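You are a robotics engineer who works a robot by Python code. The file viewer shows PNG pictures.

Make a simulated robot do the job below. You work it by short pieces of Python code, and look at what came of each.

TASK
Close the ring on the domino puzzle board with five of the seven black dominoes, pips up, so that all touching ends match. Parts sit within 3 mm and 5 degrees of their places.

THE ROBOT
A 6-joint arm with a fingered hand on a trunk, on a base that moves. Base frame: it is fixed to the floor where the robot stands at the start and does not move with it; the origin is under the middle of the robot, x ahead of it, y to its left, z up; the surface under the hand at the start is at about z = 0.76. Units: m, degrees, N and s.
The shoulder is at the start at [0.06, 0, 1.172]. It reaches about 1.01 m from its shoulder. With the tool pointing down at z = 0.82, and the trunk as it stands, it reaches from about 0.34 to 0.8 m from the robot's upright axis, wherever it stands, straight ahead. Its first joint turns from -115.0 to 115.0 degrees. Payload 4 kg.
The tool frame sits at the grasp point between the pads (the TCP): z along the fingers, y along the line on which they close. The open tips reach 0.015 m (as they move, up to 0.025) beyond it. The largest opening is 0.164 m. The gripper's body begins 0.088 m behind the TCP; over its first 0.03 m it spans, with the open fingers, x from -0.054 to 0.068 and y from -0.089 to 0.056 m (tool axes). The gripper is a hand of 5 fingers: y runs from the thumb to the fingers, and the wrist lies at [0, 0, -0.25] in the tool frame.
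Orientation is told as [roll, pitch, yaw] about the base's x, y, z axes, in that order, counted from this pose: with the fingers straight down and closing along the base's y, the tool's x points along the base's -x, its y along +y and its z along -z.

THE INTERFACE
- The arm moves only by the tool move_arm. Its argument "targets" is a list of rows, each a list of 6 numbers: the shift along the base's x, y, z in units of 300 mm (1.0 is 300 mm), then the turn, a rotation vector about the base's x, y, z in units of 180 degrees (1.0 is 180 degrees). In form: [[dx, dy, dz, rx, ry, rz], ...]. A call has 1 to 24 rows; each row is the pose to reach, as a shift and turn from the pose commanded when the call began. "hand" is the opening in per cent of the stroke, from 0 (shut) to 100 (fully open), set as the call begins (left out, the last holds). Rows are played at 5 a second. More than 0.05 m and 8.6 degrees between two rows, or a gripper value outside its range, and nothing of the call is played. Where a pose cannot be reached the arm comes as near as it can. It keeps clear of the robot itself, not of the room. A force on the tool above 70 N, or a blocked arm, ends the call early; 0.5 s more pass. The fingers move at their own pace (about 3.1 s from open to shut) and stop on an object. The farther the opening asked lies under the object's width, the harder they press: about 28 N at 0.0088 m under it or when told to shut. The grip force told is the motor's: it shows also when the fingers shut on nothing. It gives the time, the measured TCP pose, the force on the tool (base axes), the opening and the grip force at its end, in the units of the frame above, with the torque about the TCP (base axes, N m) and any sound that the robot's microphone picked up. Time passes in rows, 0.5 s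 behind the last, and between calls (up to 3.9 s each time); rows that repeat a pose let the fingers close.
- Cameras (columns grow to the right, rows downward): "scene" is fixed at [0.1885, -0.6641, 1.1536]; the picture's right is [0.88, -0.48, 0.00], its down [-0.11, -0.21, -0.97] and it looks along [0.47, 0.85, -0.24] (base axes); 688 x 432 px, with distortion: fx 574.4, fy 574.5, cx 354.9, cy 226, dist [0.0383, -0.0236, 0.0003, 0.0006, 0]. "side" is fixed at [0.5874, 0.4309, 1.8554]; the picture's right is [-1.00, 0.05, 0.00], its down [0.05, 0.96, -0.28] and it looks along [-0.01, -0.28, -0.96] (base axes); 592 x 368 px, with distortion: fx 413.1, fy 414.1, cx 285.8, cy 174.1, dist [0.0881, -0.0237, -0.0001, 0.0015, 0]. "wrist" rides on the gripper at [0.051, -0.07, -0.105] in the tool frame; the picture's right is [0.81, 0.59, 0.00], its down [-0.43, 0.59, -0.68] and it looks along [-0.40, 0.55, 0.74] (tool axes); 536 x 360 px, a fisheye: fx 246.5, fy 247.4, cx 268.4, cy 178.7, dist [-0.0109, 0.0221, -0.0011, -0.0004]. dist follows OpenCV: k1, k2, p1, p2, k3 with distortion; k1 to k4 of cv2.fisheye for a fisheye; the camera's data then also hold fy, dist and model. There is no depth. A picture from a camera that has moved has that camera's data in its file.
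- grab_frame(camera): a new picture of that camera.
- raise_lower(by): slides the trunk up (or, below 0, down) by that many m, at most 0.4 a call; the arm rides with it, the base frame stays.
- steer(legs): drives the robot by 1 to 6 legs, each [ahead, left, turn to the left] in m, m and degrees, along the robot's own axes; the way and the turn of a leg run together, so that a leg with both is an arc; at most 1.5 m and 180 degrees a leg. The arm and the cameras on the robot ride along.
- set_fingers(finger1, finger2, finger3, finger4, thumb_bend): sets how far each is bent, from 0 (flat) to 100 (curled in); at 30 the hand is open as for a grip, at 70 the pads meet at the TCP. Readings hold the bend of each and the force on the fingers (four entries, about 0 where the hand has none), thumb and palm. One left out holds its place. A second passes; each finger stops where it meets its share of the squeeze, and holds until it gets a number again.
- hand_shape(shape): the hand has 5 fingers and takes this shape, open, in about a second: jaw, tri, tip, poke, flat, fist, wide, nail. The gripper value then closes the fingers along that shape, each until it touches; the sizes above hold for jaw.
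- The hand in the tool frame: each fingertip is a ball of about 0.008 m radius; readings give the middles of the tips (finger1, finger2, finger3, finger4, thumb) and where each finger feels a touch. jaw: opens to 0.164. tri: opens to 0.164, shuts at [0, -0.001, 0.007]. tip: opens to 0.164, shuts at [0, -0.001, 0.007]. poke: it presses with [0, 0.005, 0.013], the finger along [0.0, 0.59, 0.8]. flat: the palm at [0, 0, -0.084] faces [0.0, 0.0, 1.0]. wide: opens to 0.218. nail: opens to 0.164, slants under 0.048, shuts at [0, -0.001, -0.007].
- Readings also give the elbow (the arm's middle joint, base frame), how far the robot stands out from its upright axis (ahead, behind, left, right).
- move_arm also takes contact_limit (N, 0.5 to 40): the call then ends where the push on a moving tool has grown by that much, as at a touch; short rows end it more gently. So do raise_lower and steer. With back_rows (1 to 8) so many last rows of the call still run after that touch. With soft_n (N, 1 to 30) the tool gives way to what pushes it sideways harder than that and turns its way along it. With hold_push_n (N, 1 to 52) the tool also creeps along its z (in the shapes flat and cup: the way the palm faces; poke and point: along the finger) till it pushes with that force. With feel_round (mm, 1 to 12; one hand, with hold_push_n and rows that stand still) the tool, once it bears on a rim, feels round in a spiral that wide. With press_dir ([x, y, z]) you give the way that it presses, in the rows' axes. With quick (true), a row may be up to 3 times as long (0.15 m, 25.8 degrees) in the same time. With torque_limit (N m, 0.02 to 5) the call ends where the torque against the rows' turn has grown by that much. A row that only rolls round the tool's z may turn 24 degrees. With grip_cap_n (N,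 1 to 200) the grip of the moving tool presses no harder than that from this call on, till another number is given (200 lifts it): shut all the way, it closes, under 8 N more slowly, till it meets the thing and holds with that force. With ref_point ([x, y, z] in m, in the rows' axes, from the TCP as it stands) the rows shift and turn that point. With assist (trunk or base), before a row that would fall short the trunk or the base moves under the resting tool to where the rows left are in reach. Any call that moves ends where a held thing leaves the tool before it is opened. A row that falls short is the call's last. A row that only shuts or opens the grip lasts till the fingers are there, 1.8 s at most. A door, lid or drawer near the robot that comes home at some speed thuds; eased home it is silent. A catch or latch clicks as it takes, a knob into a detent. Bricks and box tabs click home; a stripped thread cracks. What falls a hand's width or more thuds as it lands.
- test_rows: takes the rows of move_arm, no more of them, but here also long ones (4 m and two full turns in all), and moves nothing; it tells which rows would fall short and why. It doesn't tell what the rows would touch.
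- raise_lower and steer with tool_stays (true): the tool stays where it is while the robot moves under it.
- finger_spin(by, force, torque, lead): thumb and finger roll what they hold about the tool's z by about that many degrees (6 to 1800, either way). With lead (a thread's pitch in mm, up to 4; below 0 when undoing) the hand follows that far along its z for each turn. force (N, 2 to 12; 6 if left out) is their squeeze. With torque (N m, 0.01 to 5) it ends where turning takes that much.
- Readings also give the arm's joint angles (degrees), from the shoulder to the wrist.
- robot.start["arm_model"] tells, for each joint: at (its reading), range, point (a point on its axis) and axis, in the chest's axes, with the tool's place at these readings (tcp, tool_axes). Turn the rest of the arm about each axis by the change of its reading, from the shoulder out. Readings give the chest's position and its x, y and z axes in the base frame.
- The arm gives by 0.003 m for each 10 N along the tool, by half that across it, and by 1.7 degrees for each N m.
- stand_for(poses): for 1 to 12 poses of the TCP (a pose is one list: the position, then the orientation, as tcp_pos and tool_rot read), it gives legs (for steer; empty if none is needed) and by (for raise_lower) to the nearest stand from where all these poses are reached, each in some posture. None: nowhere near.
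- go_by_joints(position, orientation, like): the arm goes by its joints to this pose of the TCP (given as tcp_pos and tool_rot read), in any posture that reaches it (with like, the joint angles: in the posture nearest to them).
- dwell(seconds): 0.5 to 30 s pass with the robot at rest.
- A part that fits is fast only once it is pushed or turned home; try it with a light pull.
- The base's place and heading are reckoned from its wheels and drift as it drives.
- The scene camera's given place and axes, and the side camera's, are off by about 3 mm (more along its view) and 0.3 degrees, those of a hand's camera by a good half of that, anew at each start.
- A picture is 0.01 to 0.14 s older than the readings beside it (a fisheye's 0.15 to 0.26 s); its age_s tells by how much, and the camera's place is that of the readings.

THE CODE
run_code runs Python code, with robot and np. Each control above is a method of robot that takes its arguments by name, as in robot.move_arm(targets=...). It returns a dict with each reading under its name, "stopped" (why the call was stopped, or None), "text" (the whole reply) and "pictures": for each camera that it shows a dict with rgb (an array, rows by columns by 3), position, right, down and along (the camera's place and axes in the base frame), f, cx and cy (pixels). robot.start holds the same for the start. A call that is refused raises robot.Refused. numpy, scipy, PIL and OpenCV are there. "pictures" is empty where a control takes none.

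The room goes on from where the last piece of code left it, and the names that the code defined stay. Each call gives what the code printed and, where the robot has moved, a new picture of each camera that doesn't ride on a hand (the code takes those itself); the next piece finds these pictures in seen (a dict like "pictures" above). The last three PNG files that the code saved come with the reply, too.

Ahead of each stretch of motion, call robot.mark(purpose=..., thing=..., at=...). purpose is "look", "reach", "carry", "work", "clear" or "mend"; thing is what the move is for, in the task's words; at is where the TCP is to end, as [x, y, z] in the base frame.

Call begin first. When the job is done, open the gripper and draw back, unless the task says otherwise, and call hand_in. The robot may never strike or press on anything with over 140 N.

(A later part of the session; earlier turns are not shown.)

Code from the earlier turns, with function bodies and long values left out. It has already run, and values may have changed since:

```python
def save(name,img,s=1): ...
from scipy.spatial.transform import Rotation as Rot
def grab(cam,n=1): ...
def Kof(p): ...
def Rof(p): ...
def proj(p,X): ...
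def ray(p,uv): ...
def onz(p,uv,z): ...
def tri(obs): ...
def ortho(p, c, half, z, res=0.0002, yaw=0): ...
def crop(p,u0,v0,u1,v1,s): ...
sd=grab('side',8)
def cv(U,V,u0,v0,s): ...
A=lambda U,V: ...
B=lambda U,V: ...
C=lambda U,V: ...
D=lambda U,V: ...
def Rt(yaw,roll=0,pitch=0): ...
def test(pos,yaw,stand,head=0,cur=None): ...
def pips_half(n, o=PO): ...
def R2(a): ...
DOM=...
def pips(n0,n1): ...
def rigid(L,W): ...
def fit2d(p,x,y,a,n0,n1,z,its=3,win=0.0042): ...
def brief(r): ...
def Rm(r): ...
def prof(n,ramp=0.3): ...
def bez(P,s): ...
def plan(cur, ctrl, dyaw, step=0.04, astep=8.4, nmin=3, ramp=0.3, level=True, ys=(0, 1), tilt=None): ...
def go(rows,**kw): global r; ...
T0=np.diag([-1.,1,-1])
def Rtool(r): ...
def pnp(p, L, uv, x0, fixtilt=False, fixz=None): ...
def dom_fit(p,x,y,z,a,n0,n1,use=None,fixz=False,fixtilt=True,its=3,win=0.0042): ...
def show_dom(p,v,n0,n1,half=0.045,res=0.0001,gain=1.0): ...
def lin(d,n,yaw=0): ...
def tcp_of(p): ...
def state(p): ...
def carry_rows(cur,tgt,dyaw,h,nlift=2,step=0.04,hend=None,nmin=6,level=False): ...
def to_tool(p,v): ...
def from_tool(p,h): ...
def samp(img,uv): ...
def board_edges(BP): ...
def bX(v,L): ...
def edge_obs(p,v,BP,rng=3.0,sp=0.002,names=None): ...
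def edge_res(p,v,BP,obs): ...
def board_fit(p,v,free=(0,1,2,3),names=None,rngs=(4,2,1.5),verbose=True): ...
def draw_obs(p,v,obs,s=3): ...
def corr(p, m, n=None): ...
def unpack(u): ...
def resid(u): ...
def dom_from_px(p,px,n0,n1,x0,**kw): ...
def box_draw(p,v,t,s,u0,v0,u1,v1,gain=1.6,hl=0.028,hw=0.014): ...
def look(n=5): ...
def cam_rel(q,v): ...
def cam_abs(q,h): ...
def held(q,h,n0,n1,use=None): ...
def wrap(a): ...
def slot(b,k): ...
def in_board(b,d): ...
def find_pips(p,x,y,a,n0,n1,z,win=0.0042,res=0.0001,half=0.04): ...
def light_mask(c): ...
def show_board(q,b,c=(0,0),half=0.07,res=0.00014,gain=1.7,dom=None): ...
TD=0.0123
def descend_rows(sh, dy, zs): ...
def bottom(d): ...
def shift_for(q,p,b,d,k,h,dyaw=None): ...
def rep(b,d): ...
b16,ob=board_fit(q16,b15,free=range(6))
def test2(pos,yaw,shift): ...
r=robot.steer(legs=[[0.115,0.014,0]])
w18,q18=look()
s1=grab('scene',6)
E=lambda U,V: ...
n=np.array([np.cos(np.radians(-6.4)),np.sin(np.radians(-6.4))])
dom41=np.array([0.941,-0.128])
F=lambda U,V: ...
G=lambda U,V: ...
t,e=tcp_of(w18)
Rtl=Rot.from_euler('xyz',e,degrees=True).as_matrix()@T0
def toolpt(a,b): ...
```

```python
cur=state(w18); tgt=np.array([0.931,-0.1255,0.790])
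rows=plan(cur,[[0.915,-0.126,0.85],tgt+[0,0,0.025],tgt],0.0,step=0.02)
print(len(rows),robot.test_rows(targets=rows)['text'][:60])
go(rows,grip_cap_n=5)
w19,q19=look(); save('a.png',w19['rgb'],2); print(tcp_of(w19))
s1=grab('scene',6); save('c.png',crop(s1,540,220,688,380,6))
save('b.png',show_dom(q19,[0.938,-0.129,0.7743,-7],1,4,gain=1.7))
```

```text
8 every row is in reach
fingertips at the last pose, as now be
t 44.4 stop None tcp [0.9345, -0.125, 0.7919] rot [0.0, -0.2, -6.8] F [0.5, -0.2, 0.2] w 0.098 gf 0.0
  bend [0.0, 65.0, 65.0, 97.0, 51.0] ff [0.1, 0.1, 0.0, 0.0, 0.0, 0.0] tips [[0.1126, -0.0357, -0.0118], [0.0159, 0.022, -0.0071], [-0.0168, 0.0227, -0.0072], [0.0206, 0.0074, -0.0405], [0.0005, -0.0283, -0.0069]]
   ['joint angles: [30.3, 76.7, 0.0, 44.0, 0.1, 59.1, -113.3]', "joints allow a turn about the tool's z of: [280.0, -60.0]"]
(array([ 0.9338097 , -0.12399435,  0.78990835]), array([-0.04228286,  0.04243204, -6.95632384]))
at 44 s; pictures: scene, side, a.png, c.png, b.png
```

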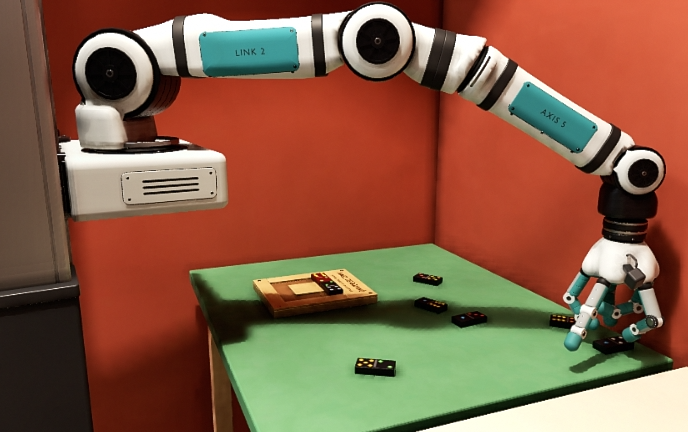

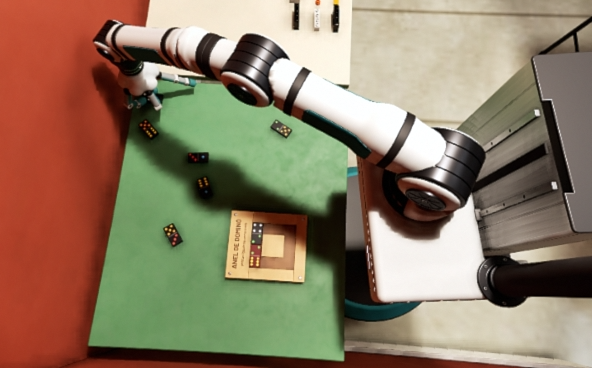

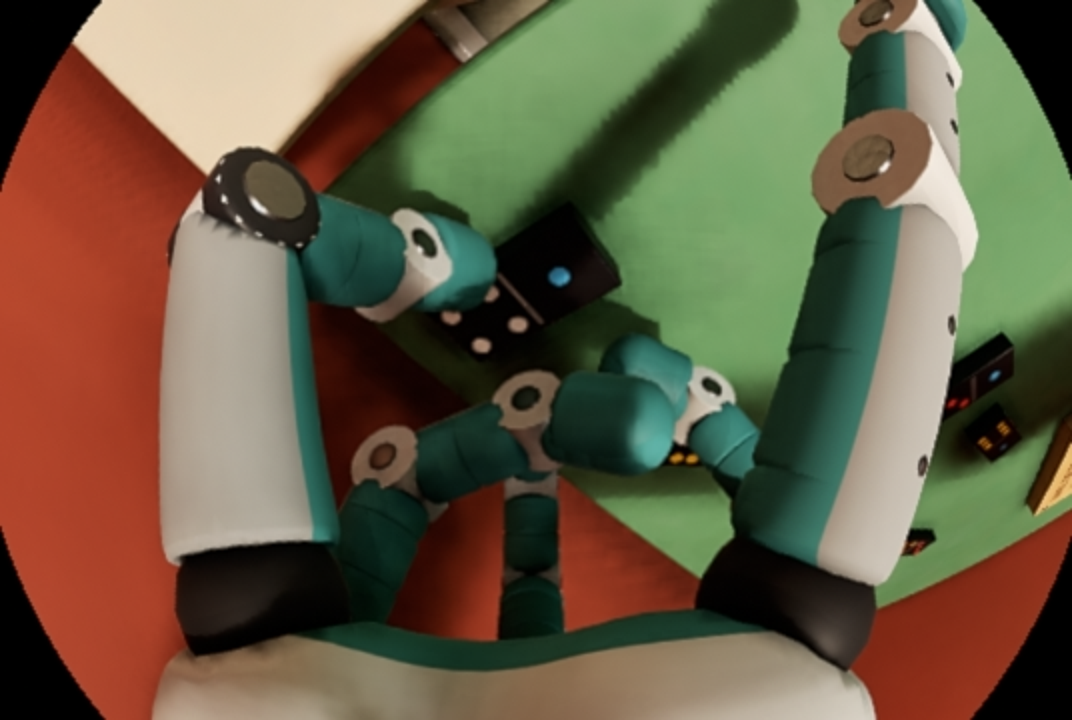

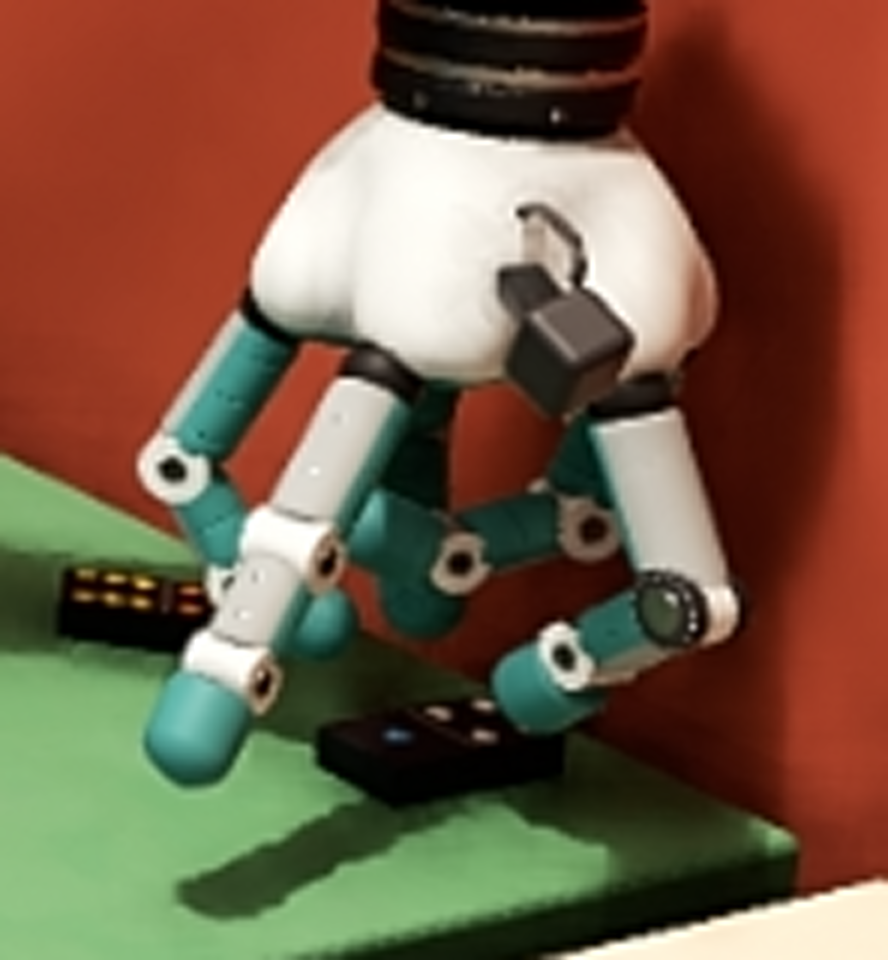

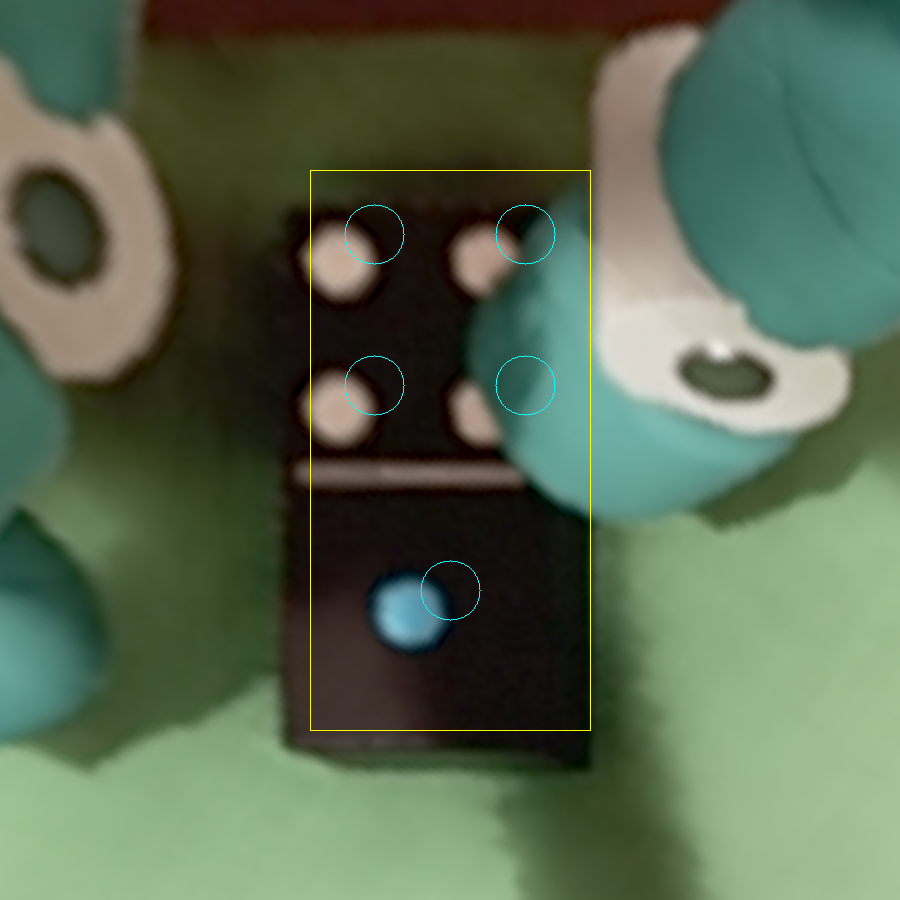

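```python
d19,e,_=dom_fit(q19,0.9362,-0.125,0.7743,-7.3,1,4,use=[0,2,3,4]); print(np.round(d19,4),e)
def grasp_rows(p,d,psi,along,zs,across=0.0028):
    # TCP = domino centre + along*(tool -x direction) + across*(tool y)
    t,e=tcp_of(p); a=np.radians(psi); goal=d[:2]+along*np.array([np.cos(a),np.sin(a)])+across*np.array([-np.sin(a),np.cos(a)])
    dxy=goal-t[:2]; dy=wrap(psi-e[2]); H0=t[2]-(d[2]-TD)-0.0005
    print('dxy',np.round(dxy*1000,1),'dyaw',round(dy,2),'height',round(H0,4))
    z=[-H0+h for h in zs if h<H0-0.002]
    return [[dxy[0]*min(1,(k+1)/2)/0.3,dxy[1]*min(1,(k+1)/2)/0.3,q/0.3,0,0,dy*min(1,(k+1)/2)/180] for k,q in enumerate(z)]
ZS=[0.038,0.033,0.028,0.023,0.018,0.013,0.008,0.004,0.002,0.0,-0.002,-0.004]
rows=grasp_rows(w19,d19,d19[3],-0.006,ZS)
go(rows,contact_limit=2.5)
w20,q20=look(); save('a.png',w20['rgb'],2); print(tcp_of(w20))
```

```text
[ 0.9369 -0.1241  0.7727 -7.377   0.      0.    ] 0.14690238918145573
dxy [-2.5  3.4] dyaw -0.42 height 0.029
t 46.9 stop stopped in row 9: the force on the tool changed by as much as was asked; the commanded pose now lies on the row's line, as far along as the tool got tcp [0.9276, -0.1218, 0.7605] rot [0.0, 0.0, -7.3] F [0.5, -1.1, 1.9] w 0.098 gf 0.6
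  bend [0.0, 66.0, 65.0, 100.0, 54.0] ff [0.0, 0.6, 0.0, 0.0, 0.9, 0.0] tips [[0.1126, -0.0357, -0.0118], [0.0159, 0.022, -0.0071], [-0.0161, 0.0232, -0.0085], [0.0204, 0.0065, -0.0452], [0.0005, -0.0283, -0.0069]]
   ['touch: [-, [0.0148, 0.021, 0.0002], -, -, [-0.0005, -0.0251, -0.0013]]', 'joint angles: [30.3, 79.3, 0.0, 43.7, 0.1, 56.9, -112.8]', "joints allow a turn about the tool's z of: [280.0, -60.0]", "stopped in row 9: the force on the tool changed by as much as was asked; the commanded pose now lies on the row's line, as far along as the tool got"]
(array([ 0.927466  , -0.12151534,  0.7600727 ]), array([-0.01981901,  0.00215759, -7.38941604]))
at 47 s; pictures: scene, side, a.png
```

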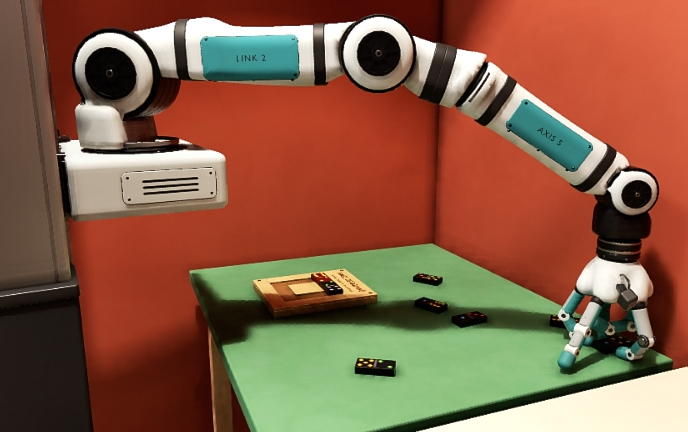

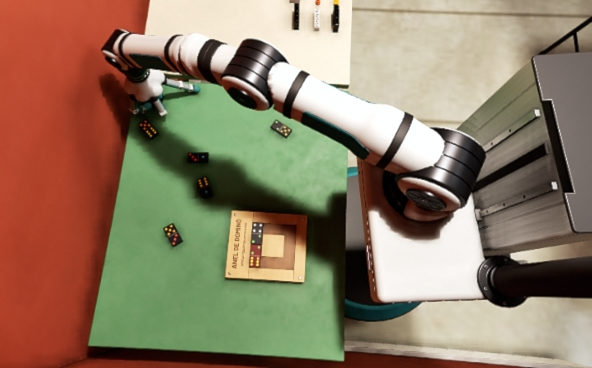

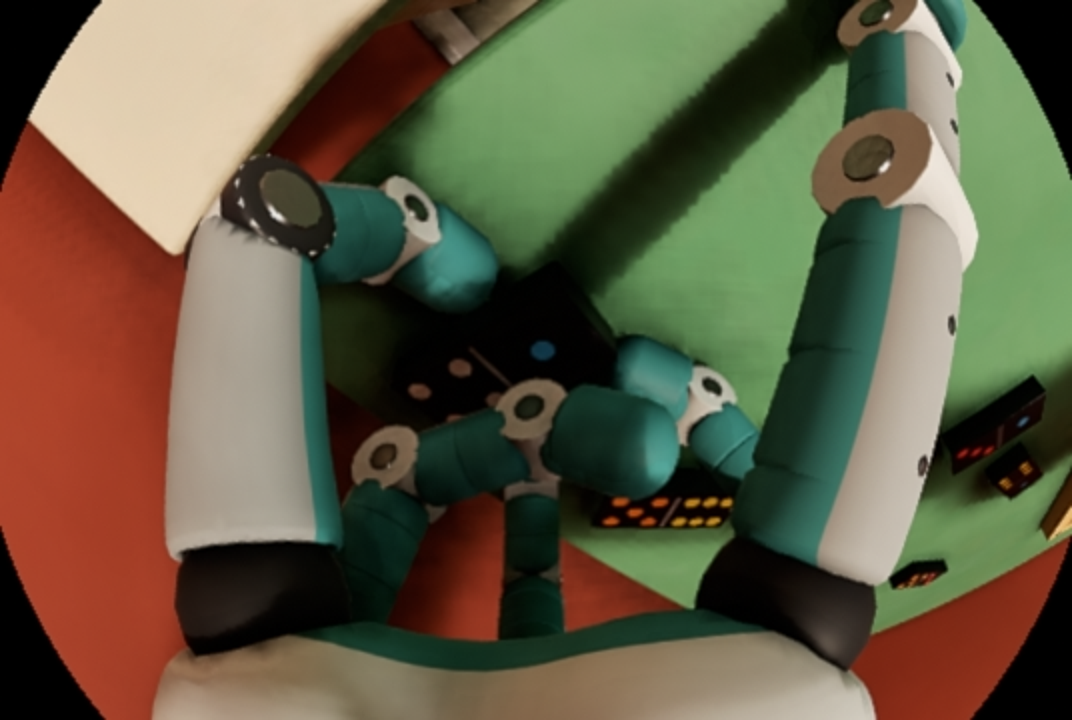

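```python
d20,e,uv20=dom_fit(q20,0.9365,-0.1241,0.7727,-7.4,1,4,use=[0,1,3]); print(np.round(d20,4),e)
r=robot.set_fingers(finger2=82,finger3=82,thumb_bend=78); brief(r)
w21,q21=look(); save('a.png',w21['rgb'],2); print(tcp_of(w21))
d21,e,uv21=dom_fit(q21,*d20[:4],1,4,use=[0,1,3]); print(np.round(d21,4),e)
```

```text
[ 0.9351 -0.124   0.7737 -7.3925  0.      0.    ] 0.03714880533993386
t 48.1 stop None tcp [0.9281, -0.1223, 0.7615] rot [0.0, -0.1, -7.3] F [-0.2, -0.1, 5.0] w 0.0985 gf 1.7
  bend [0.0, 67.0, 67.0, 100.0, 56.0] ff [0.0, 0.9, 0.4, 0.0, 2.5, 0.0] tips [[0.1126, -0.0357, -0.0118], [0.0146, 0.0192, -0.0065], [-0.0142, 0.0186, -0.006], [0.0197, 0.0066, -0.047], [0.0004, -0.0255, -0.0063]]
   ['mean force: [-0.39, -0.66, 3.54]', 'touch: [-, [0.011, 0.0164, 0.0023], [-0.013, 0.016, 0.0015], -, [0.0001, -0.0216, 0.0016]]', 'joint angles: [30.3, 79.1, 0.0, 43.7, 0.1, 57.0, -112.8]']
(array([ 0.92793907, -0.12140422,  0.76206022]), array([-0.0626865 , -0.04143794, -7.48001475]))
[ 0.9357 -0.1244  0.7739 -6.5843  0.      0.    ] 0.015931236502386807
at 48 s; pictures: scene, side, a.png
```

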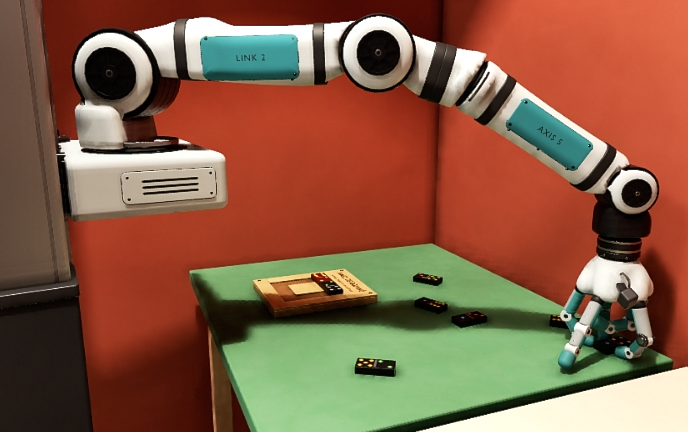

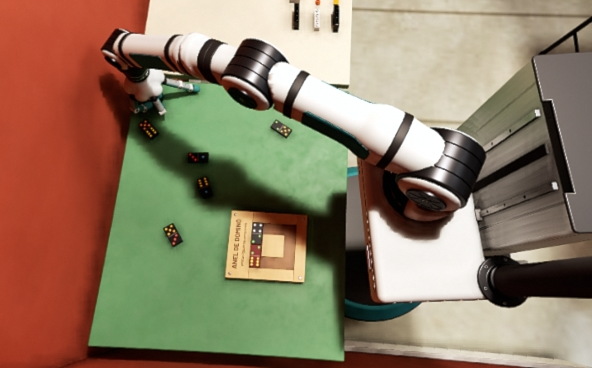

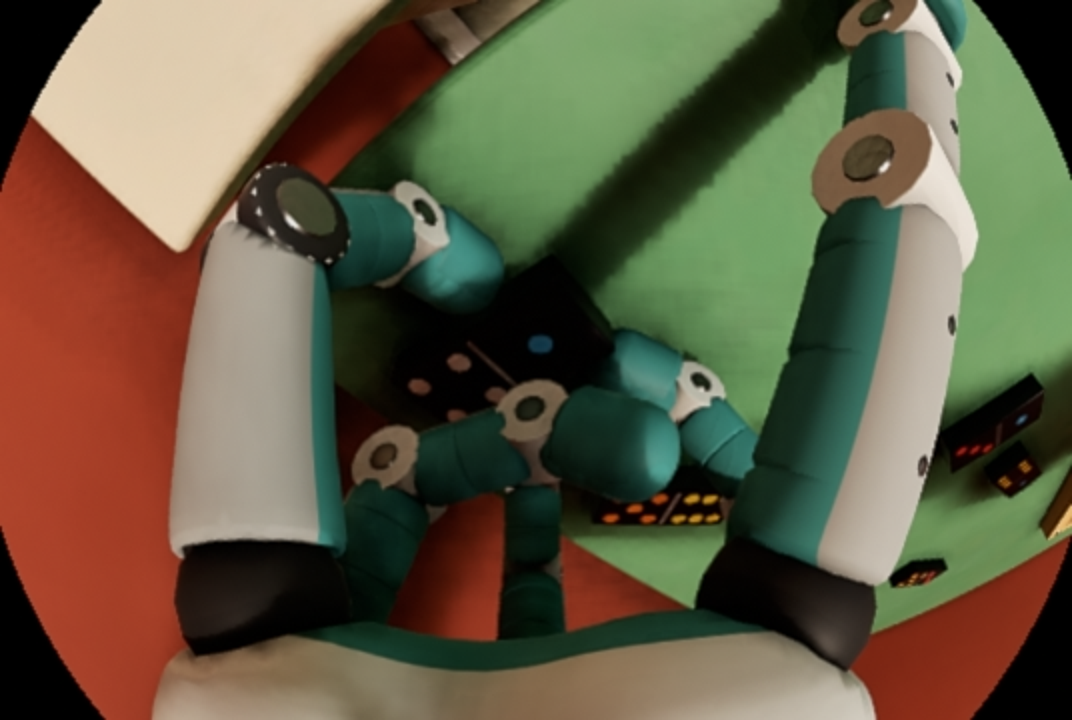

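```python
go([[0,0,z/0.3,0,0,0] for z in (0.0008,0.0015,0.0015,0.0015)])
w22,q22=look(); save('a.png',w22['rgb'],2); print(tcp_of(w22))
d22,e,uv22=dom_fit(q22,*d21[:4],1,4,use=[0,1,3]); print(np.round(d22,4),e)
```

```text
t 49.5 stop stopped in row 4: the held thing left the tool; the commanded pose is now the measured one tcp [0.9282, -0.1225, 0.7617] rot [0.0, 0.0, -7.3] F [0.1, 0.7, 0.7] w 0.0985 gf 0.8
  bend [0.0, 68.0, 67.0, 100.0, 55.0] ff [0.1, 0.1, 0.1, 0.0, 1.5, 0.0] tips [[0.1126, -0.0357, -0.0118], [0.013, 0.0188, -0.0056], [-0.0142, 0.0186, -0.006], [0.0197, 0.0066, -0.047], [0.0004, -0.0255, -0.0063]]
   ['mean force: [-0.31, -0.15, 1.64]', 'touch: [-, -, -, -, [0.0001, -0.0204, 0.0012]]', 'joint angles: [30.3, 79.1, 0.0, 43.7, 0.1, 57.0, -112.8]', "joints allow a turn about the tool's z of: [280.0, -60.0]", 'stopped in row 4: the held thing left the tool; the commanded pose is now the measured one']
(array([ 0.92799472, -0.12155998,  0.76225993]), array([-0.03542364, -0.0049082 , -7.49268222]))
[ 0.935  -0.1256  0.7744 -6.3818  0.      0.    ] 0.05846744935117234
at 50 s; pictures: scene, side, a.png
```

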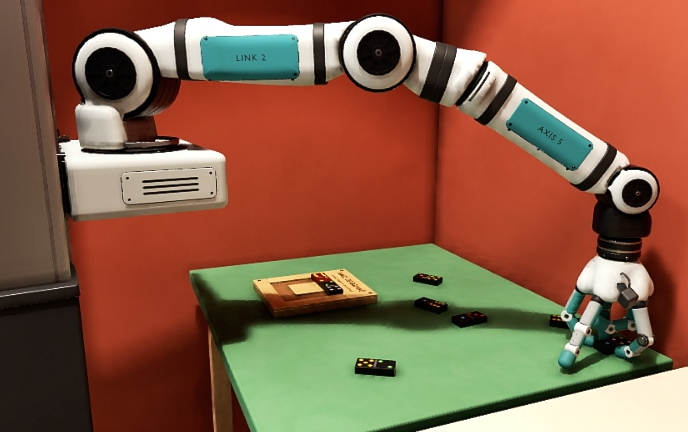

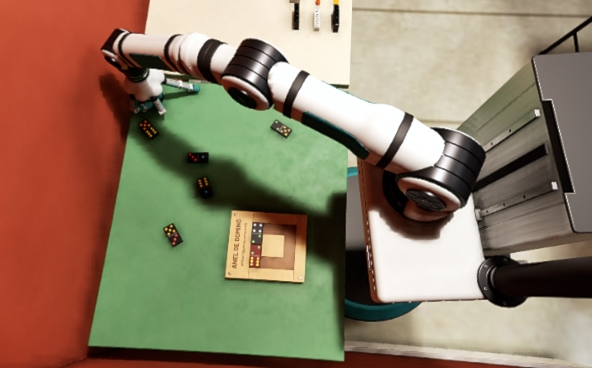

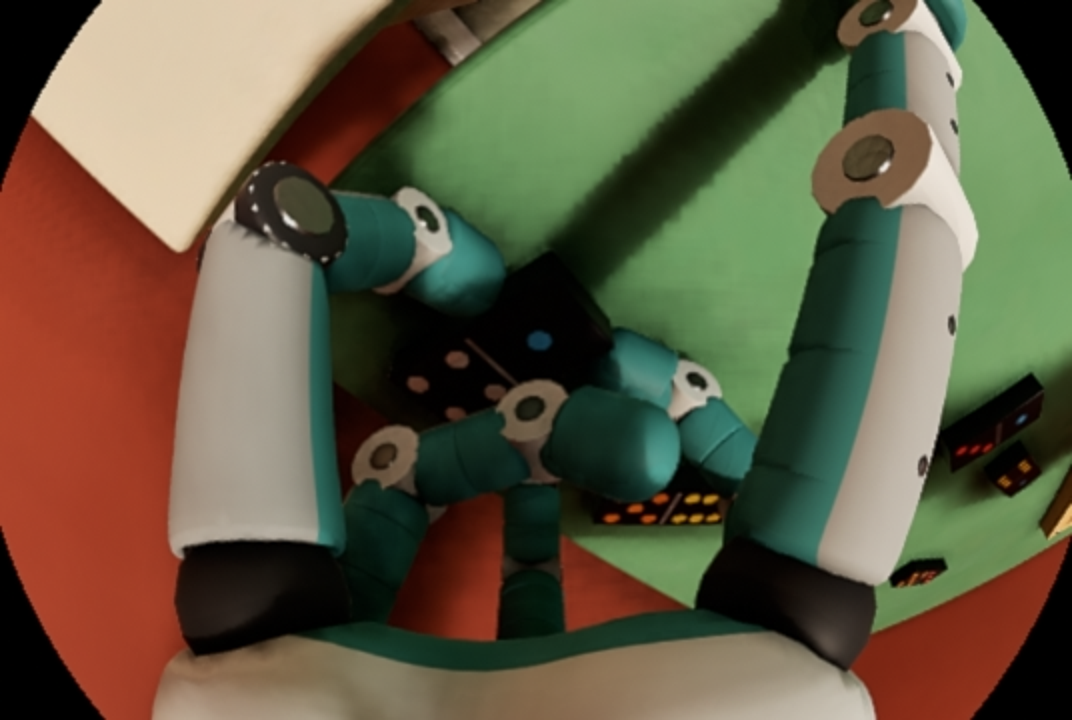

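```python
r=robot.set_fingers(finger2=95,finger3=95,thumb_bend=95); brief(r)
w22,q22=look(); save('a.png',w22['rgb'],2); print(tcp_of(w22))
d22,e,uv22=dom_fit(q22,*d22[:4],1,4,use=[0,1,3]); print(np.round(d22,4),e)
```

```text
t 50.8 stop None tcp [0.9288, -0.1228, 0.7633] rot [-0.2, -0.2, -7.3] F [-1.5, -0.4, 4.3] w 0.0987 gf 4.8
  bend [0.0, 70.0, 70.0, 100.0, 57.0] ff [0.0, 1.7, 1.5, 0.0, 7.3, 0.1] tips [[0.1126, -0.0357, -0.0118], [0.0123, 0.0173, -0.0062], [-0.0119, 0.0168, -0.0067], [0.0197, 0.0066, -0.047], [-0.0008, -0.024, -0.0031]]
   ['mean force: [-0.82, 0.05, 3.19]', 'touch: [-, [0.0118, 0.0098, -0.0026], [-0.0111, 0.0103, -0.0018], -, [-0.0001, -0.0188, -0.0005]]', 'joint angles: [30.3, 79.0, 0.0, 43.7, -0.1, 57.0, -112.7]']
(array([ 0.92890066, -0.12185048,  0.76339414]), array([-0.17062248, -0.00114764, -7.44951562]))
[ 0.9364 -0.1266  0.7734 -7.2854  0.      0.    ] 0.07261649364255589
at 51 s; pictures: scene, side, a.png
```

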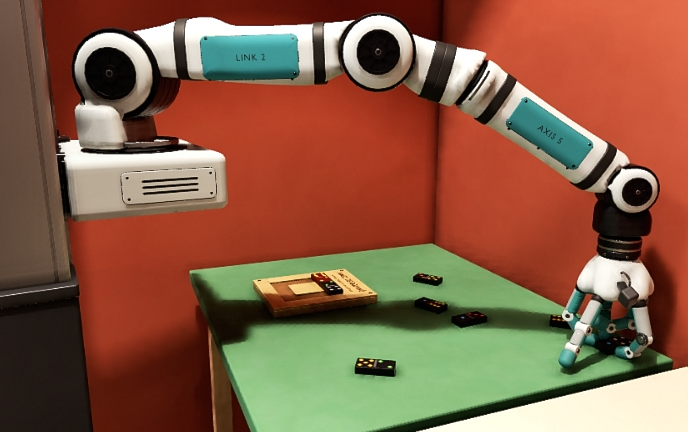

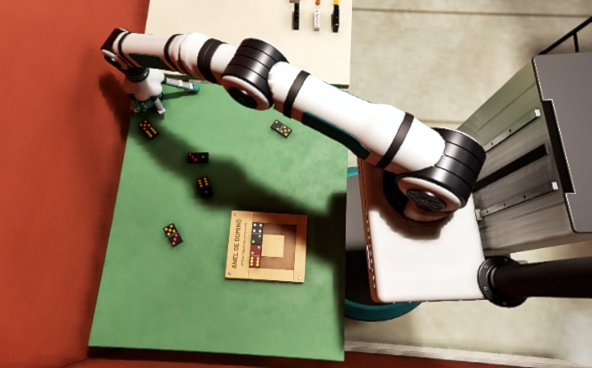

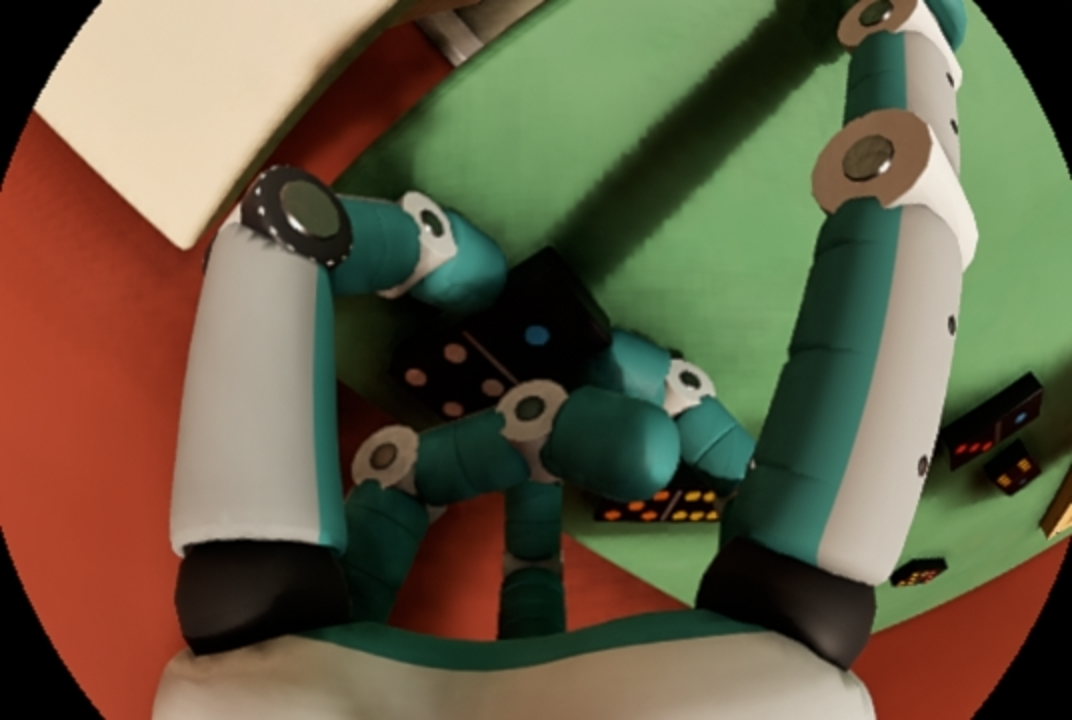

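```python
d22,e,uv22=dom_fit(q22,*d22[:4],1,4); print(np.round(d22,4),e); H=cam_rel(q22,d22)
robot.mark(purpose='carry',thing='black domino 4-1',at=[0.595,0.273,0.782])
go([[0,0,0.004/0.3,0,0,0],[-0.001/0.3,0,0.010/0.3,0,0,0],[-0.004/0.3,0.001/0.3,0.016/0.3,0,0,0]])
w23,q23=look(); save('a.png',w23['rgb'],2); print(tcp_of(w23))
d23,uv23=held(q23,H,1,4); save('b.png',show_dom(q23,d23,1,4,gain=2))
```

```text
[ 0.936  -0.1269  0.7741 -7.0785  0.      0.    ] 0.20849731901521576
t 51.8 stop None tcp [0.9247, -0.1218, 0.7788] rot [0.1, 0.1, -7.5] F [0.9, -0.4, 0.5] w 0.0987 gf 1.9
  bend [0.0, 70.0, 70.0, 100.0, 58.0] ff [0.0, 1.3, 1.1, 0.0, 2.4, 0.0] tips [[0.1126, -0.0357, -0.0118], [0.0118, 0.0156, -0.0071], [-0.0125, 0.016, -0.0081], [0.0197, 0.0066, -0.047], [0.0004, -0.026, -0.0015]]
   ['touch: [-, [0.0119, 0.0099, -0.0004], [-0.0122, 0.009, -0.0004], -, [0.0001, -0.0187, -0.0026]]', 'joint angles: [30.5, 75.6, 0.0, 48.0, 0.1, 56.2, -112.9]', "joints allow a turn about the tool's z of: [280.0, -60.0]"]
(array([ 0.923097  , -0.12109062,  0.77738277]), array([-0.06847024,  0.03449935, -7.4743257 ]))
held [ 0.9307 -0.1272  0.7863 -7.2496  6.0344  1.0651] err 0.1 moved in hand (mm,deg) [ 0.48 -1.07 -1.74] [-0.15  5.93  1.03]
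at 52 s; pictures: scene, side, a.png, b.png
```

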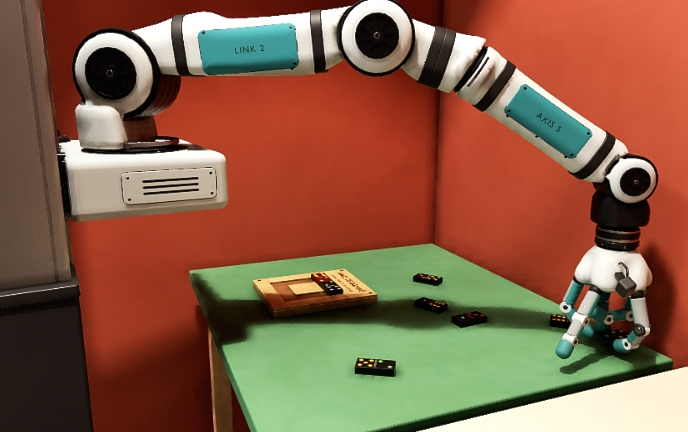

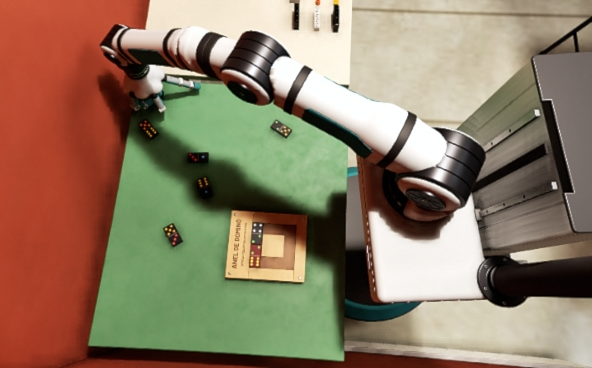

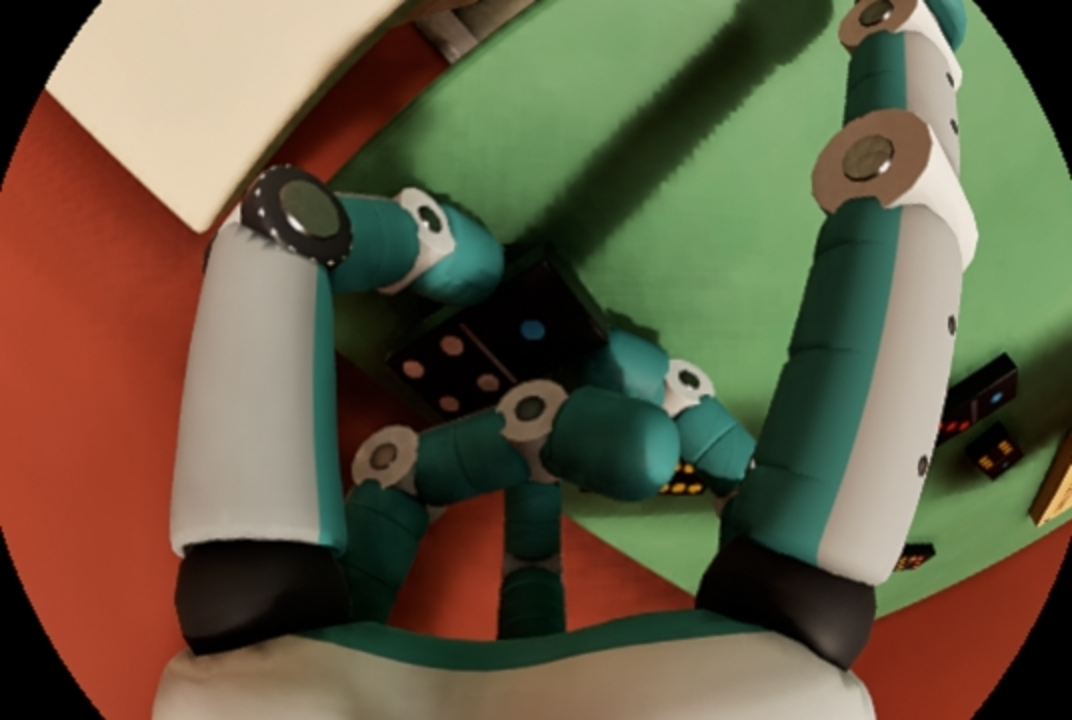

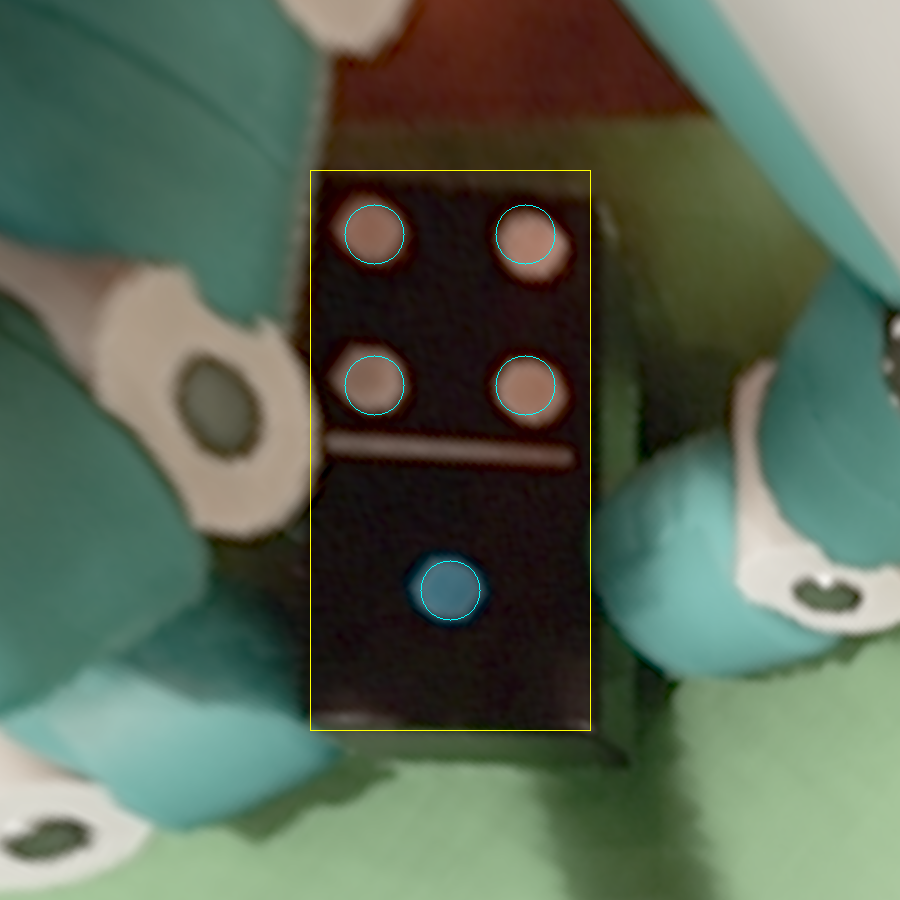

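```python
cur=state(w23); tgt=np.array([0.855,-0.075,0.785])
rows=plan(cur,[[0.89,-0.11,0.783],tgt],0.0,step=0.025,level=False); print(len(rows))
go(rows)
w24,q24=look(); save('a.png',w24['rgb'],2); print(tcp_of(w24))
H=cam_rel(q23,d23); d24,uv24=held(q24,H,1,4)
```

```text
5
t 53.2 stop None tcp [0.8547, -0.0745, 0.7857] rot [0.0, 0.0, -7.5] F [0.1, 0.7, -0.3] w 0.0988 gf 3.2
  bend [0.0, 70.0, 70.0, 100.0, 58.0] ff [0.1, 1.6, 1.4, 0.0, 2.8, 0.0] tips [[0.1126, -0.0357, -0.0118], [0.0118, 0.0156, -0.0071], [-0.0125, 0.016, -0.0081], [0.0197, 0.0066, -0.047], [0.0004, -0.026, -0.0015]]
   ['touch: [-, [0.0115, 0.0087, -0.0002], [-0.0125, 0.0094, 0.0], -, [-0.0005, -0.0192, -0.0029]]', 'joint angles: [30.0, 60.6, 0.0, 77.3, 0.1, 41.9, -112.5]', "joints allow a turn about the tool's z of: [280.0, -60.0]"]
(array([ 0.85273835, -0.07306137,  0.7841858 ]), array([-0.03929901, -0.03572375, -7.48187803]))
held [ 0.86   -0.0798  0.793  -7.0614  7.0347  2.4563] err 0.04 moved in hand (mm,deg) [-0.26 -0.65 -0.13] [0.2  0.97 1.46]
at 53 s; pictures: scene, side, a.png
```

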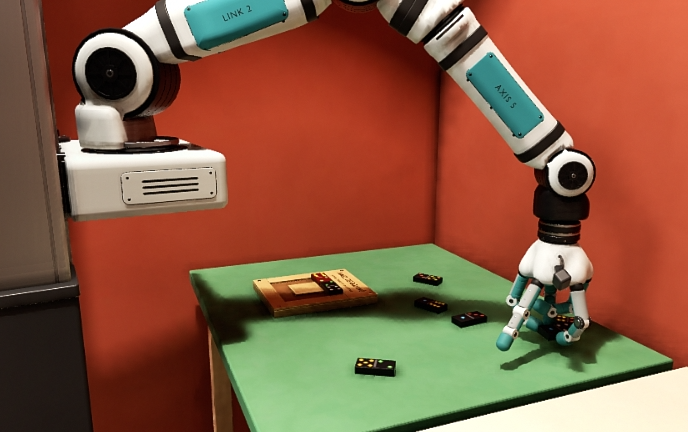

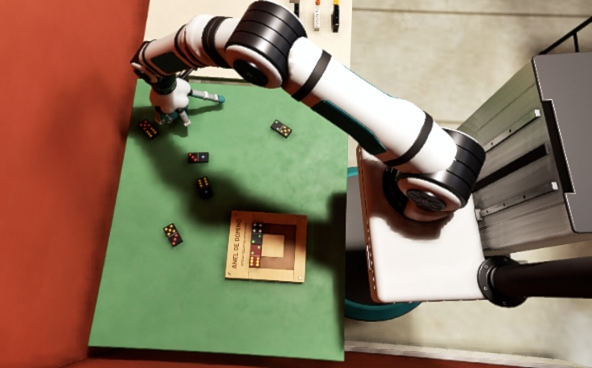

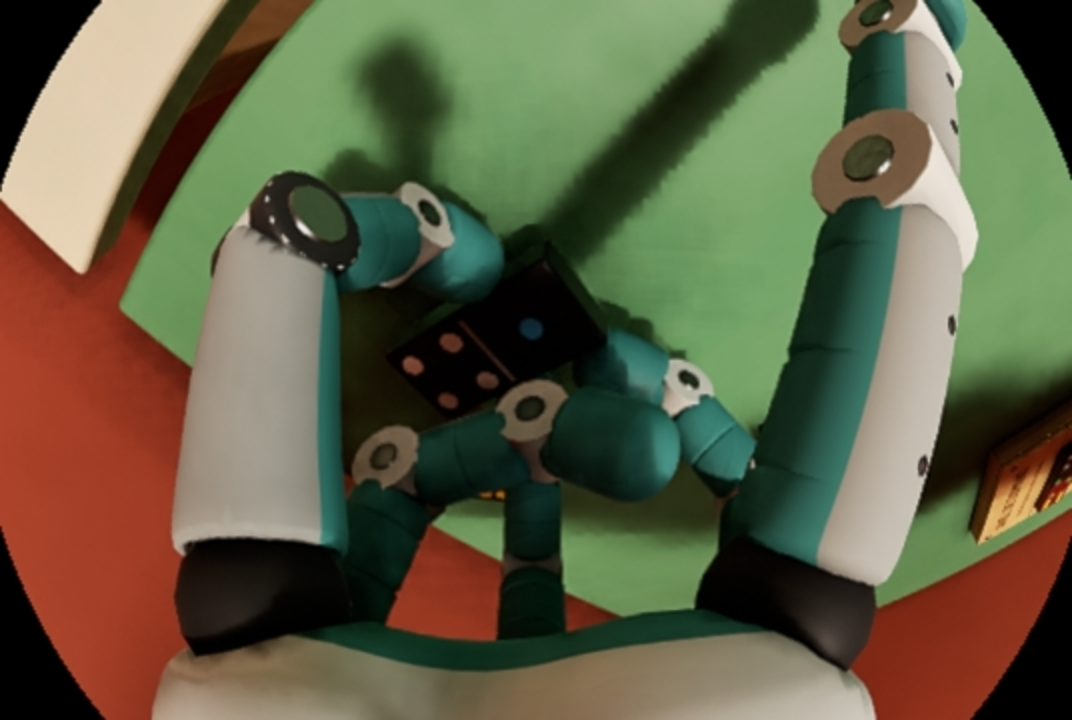

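```python
def align(p,b,d,k,h,level=True):
    X,ya=slot(b,k); Rd=Rt(d[3],d[4],d[5])
    dR=Rt(ya)*Rd.inv() if level else Rt(wrap(ya-d[3]))
    t,_=tcp_of(p); off=bottom(d)-t
    return X+[0,0,h]-dR.apply(off)-t,dR.as_rotvec()
def path_rows(ctrl,rv,step=0.04,ramp=0.3,nmin=3,ys=(0,1),astep=8.4):
    P=[np.zeros(3)]+[np.array(c,float) for c in ctrl]
    for n in range(nmin,25):
        ss=prof(n,ramp); pos=np.array([bez(P,s) for s in ss]); sy=np.clip((ss-ys[0])/(ys[1]-ys[0]),0,1)
        if np.linalg.norm(np.diff(np.vstack([P[0],pos]),axis=0),axis=1).max()<=step and np.diff(np.r_[0,sy]).max()*np.degrees(np.linalg.norm(rv))<=astep: break
    else: raise Exception('too long')
    return [[float(v) for v in np.r_[q/0.3,np.array(rv)*s/np.pi]] for q,s in zip(pos,sy)]
bb=np.array([0.6065,0.3108,0.7795,-6.35,0,0])
sh,rv=align(w24,bb,d24,'14',0.018); print(sh,np.degrees(rv))
rows=path_rows([[-0.04,0.02,0.035],sh*[0.6,0.55,0]+[0,0,0.04],sh+[0,0,0.022],sh],rv,step=0.042,ramp=0.25)
print(len(rows),np.round(np.array(rows)[:,:3]*0.3+tcp_of(w24)[0],3).tolist(),robot.test_rows(targets=rows)['text'])
```

```text
[-0.25810839  0.34681557  0.01582717] [-7.2720131  -1.61514384  0.86123404]
18 [[0.851, -0.072, 0.786], [0.845, -0.068, 0.79], [0.833, -0.057, 0.796], [0.817, -0.039, 0.802], [0.797, -0.015, 0.808], [0.775, 0.013, 0.812], [0.752, 0.045, 0.815], [0.728, 0.078, 0.817], [0.704, 0.112, 0.818], [0.681, 0.145, 0.819], [0.659, 0.177, 0.818], [0.64, 0.206, 0.817], [0.623, 0.232, 0.814], [0.609, 0.252, 0.811], [0.6, 0.265, 0.808], [0.596, 0.272, 0.804], [0.595, 0.274, 0.801], [0.595, 0.274, 0.8]] every row is in reach
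fingertips at the last pose, as now bent (base frame): [[0.482, 0.25, 0.812], [0.588, 0.289, 0.806], [0.612, 0.287, 0.808], [0.578, 0.287, 0.846], [0.595, 0.246, 0.806]]
at 53 s; pictures: scene, side
```

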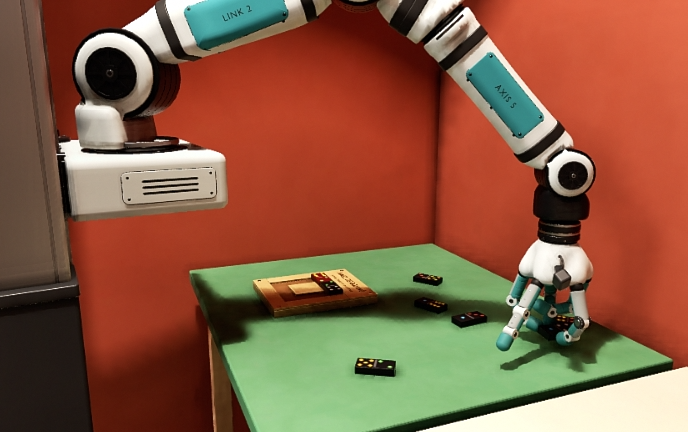

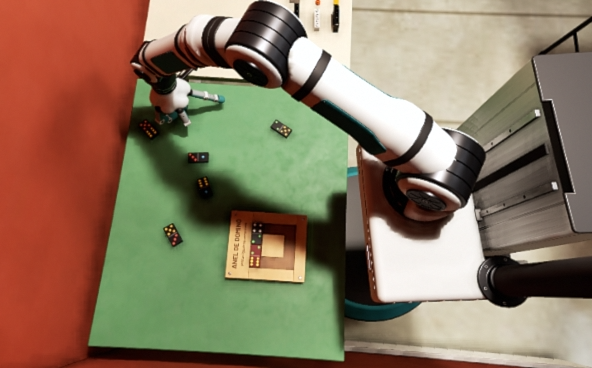

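```python
rows=path_rows([[-0.04,0.02,0.035],sh*[0.6,0.55,0]+[0,0,0.04],sh+[0,0,0.022],sh],rv,step=0.048,ramp=0.25)
go(rows,grip_cap_n=3.2)
w25,q25=look(); save('a.png',w25['rgb'],2); print(tcp_of(w25))
H=cam_rel(q24,d24); d25,uv25=held(q25,H,1,4)
b25,ob=board_fit(q25,bb,rngs=(7,4,2,1.5)); b25,ob=board_fit(q25,b25,free=range(6)); rep(b25,d25)
save('b.png',draw_obs(q25,b25,ob,2.5))
```

```text
t 57.5 stop None tcp [0.5993, 0.2731, 0.8016] rot [-6.9, -2.5, -6.7] F [-0.3, -0.2, 0.4] w 0.0988 gf 1.7
  bend [0.0, 71.0, 71.0, 100.0, 57.0] ff [0.1, 1.2, 0.6, 0.0, 1.9, 0.1] tips [[0.1126, -0.0357, -0.0118], [0.0101, 0.0159, -0.0078], [-0.0106, 0.016, -0.0077], [0.0197, 0.0066, -0.047], [-0.0003, -0.026, -0.001]]
   ['touch: [-, [0.0119, 0.0084, 0.0006], [-0.012, 0.0082, -0.0009], -, [0.0004, -0.0203, -0.0015]]', 'joint angles: [-12.9, 31.9, 0.0, 143.8, -60.1, 8.4, -10.2]', "joints allow a turn about the tool's z of: [180.0, -160.0]"]
(array([0.59937629, 0.2730905 , 0.8017884 ]), array([-6.96638033, -2.46001911, -6.78108051]))
held [ 0.6074  0.2668  0.8089 -7.2817 -0.3885  6.1259] err 0.04 moved in hand (mm,deg) [ 0.92 -0.76 -2.64] [-0.62 -0.48  6.06]
board [ 0.6084  0.3111  0.7784 -6.258   0.      0.    ] {'On': (35, 0.21), 'Ol': (3, -0.32), 'Or': (27, 0.12), 'Bf': (28, -0.13), 'Bn': (29, 0.14), 'Bl': (6, -0.01), 'Br': (38, 0.07)}
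board [ 0.6083  0.3112  0.778  -6.2597  0.1392 -0.2841] {'On': (35, 0.04), 'Ol': (3, 0.05), 'Or': (26, 0.04), 'Bf': (29, 0.04), 'Bn': (30, 0.05), 'Bl': (6, -0.15), 'Br': (39, -0.01)}
bottom centre in board (mm) [  2.77 -44.25  18.79] yaw -1.02 tilt [-0.4  6.1]
at 58 s; pictures: scene, side, a.png, b.png
```

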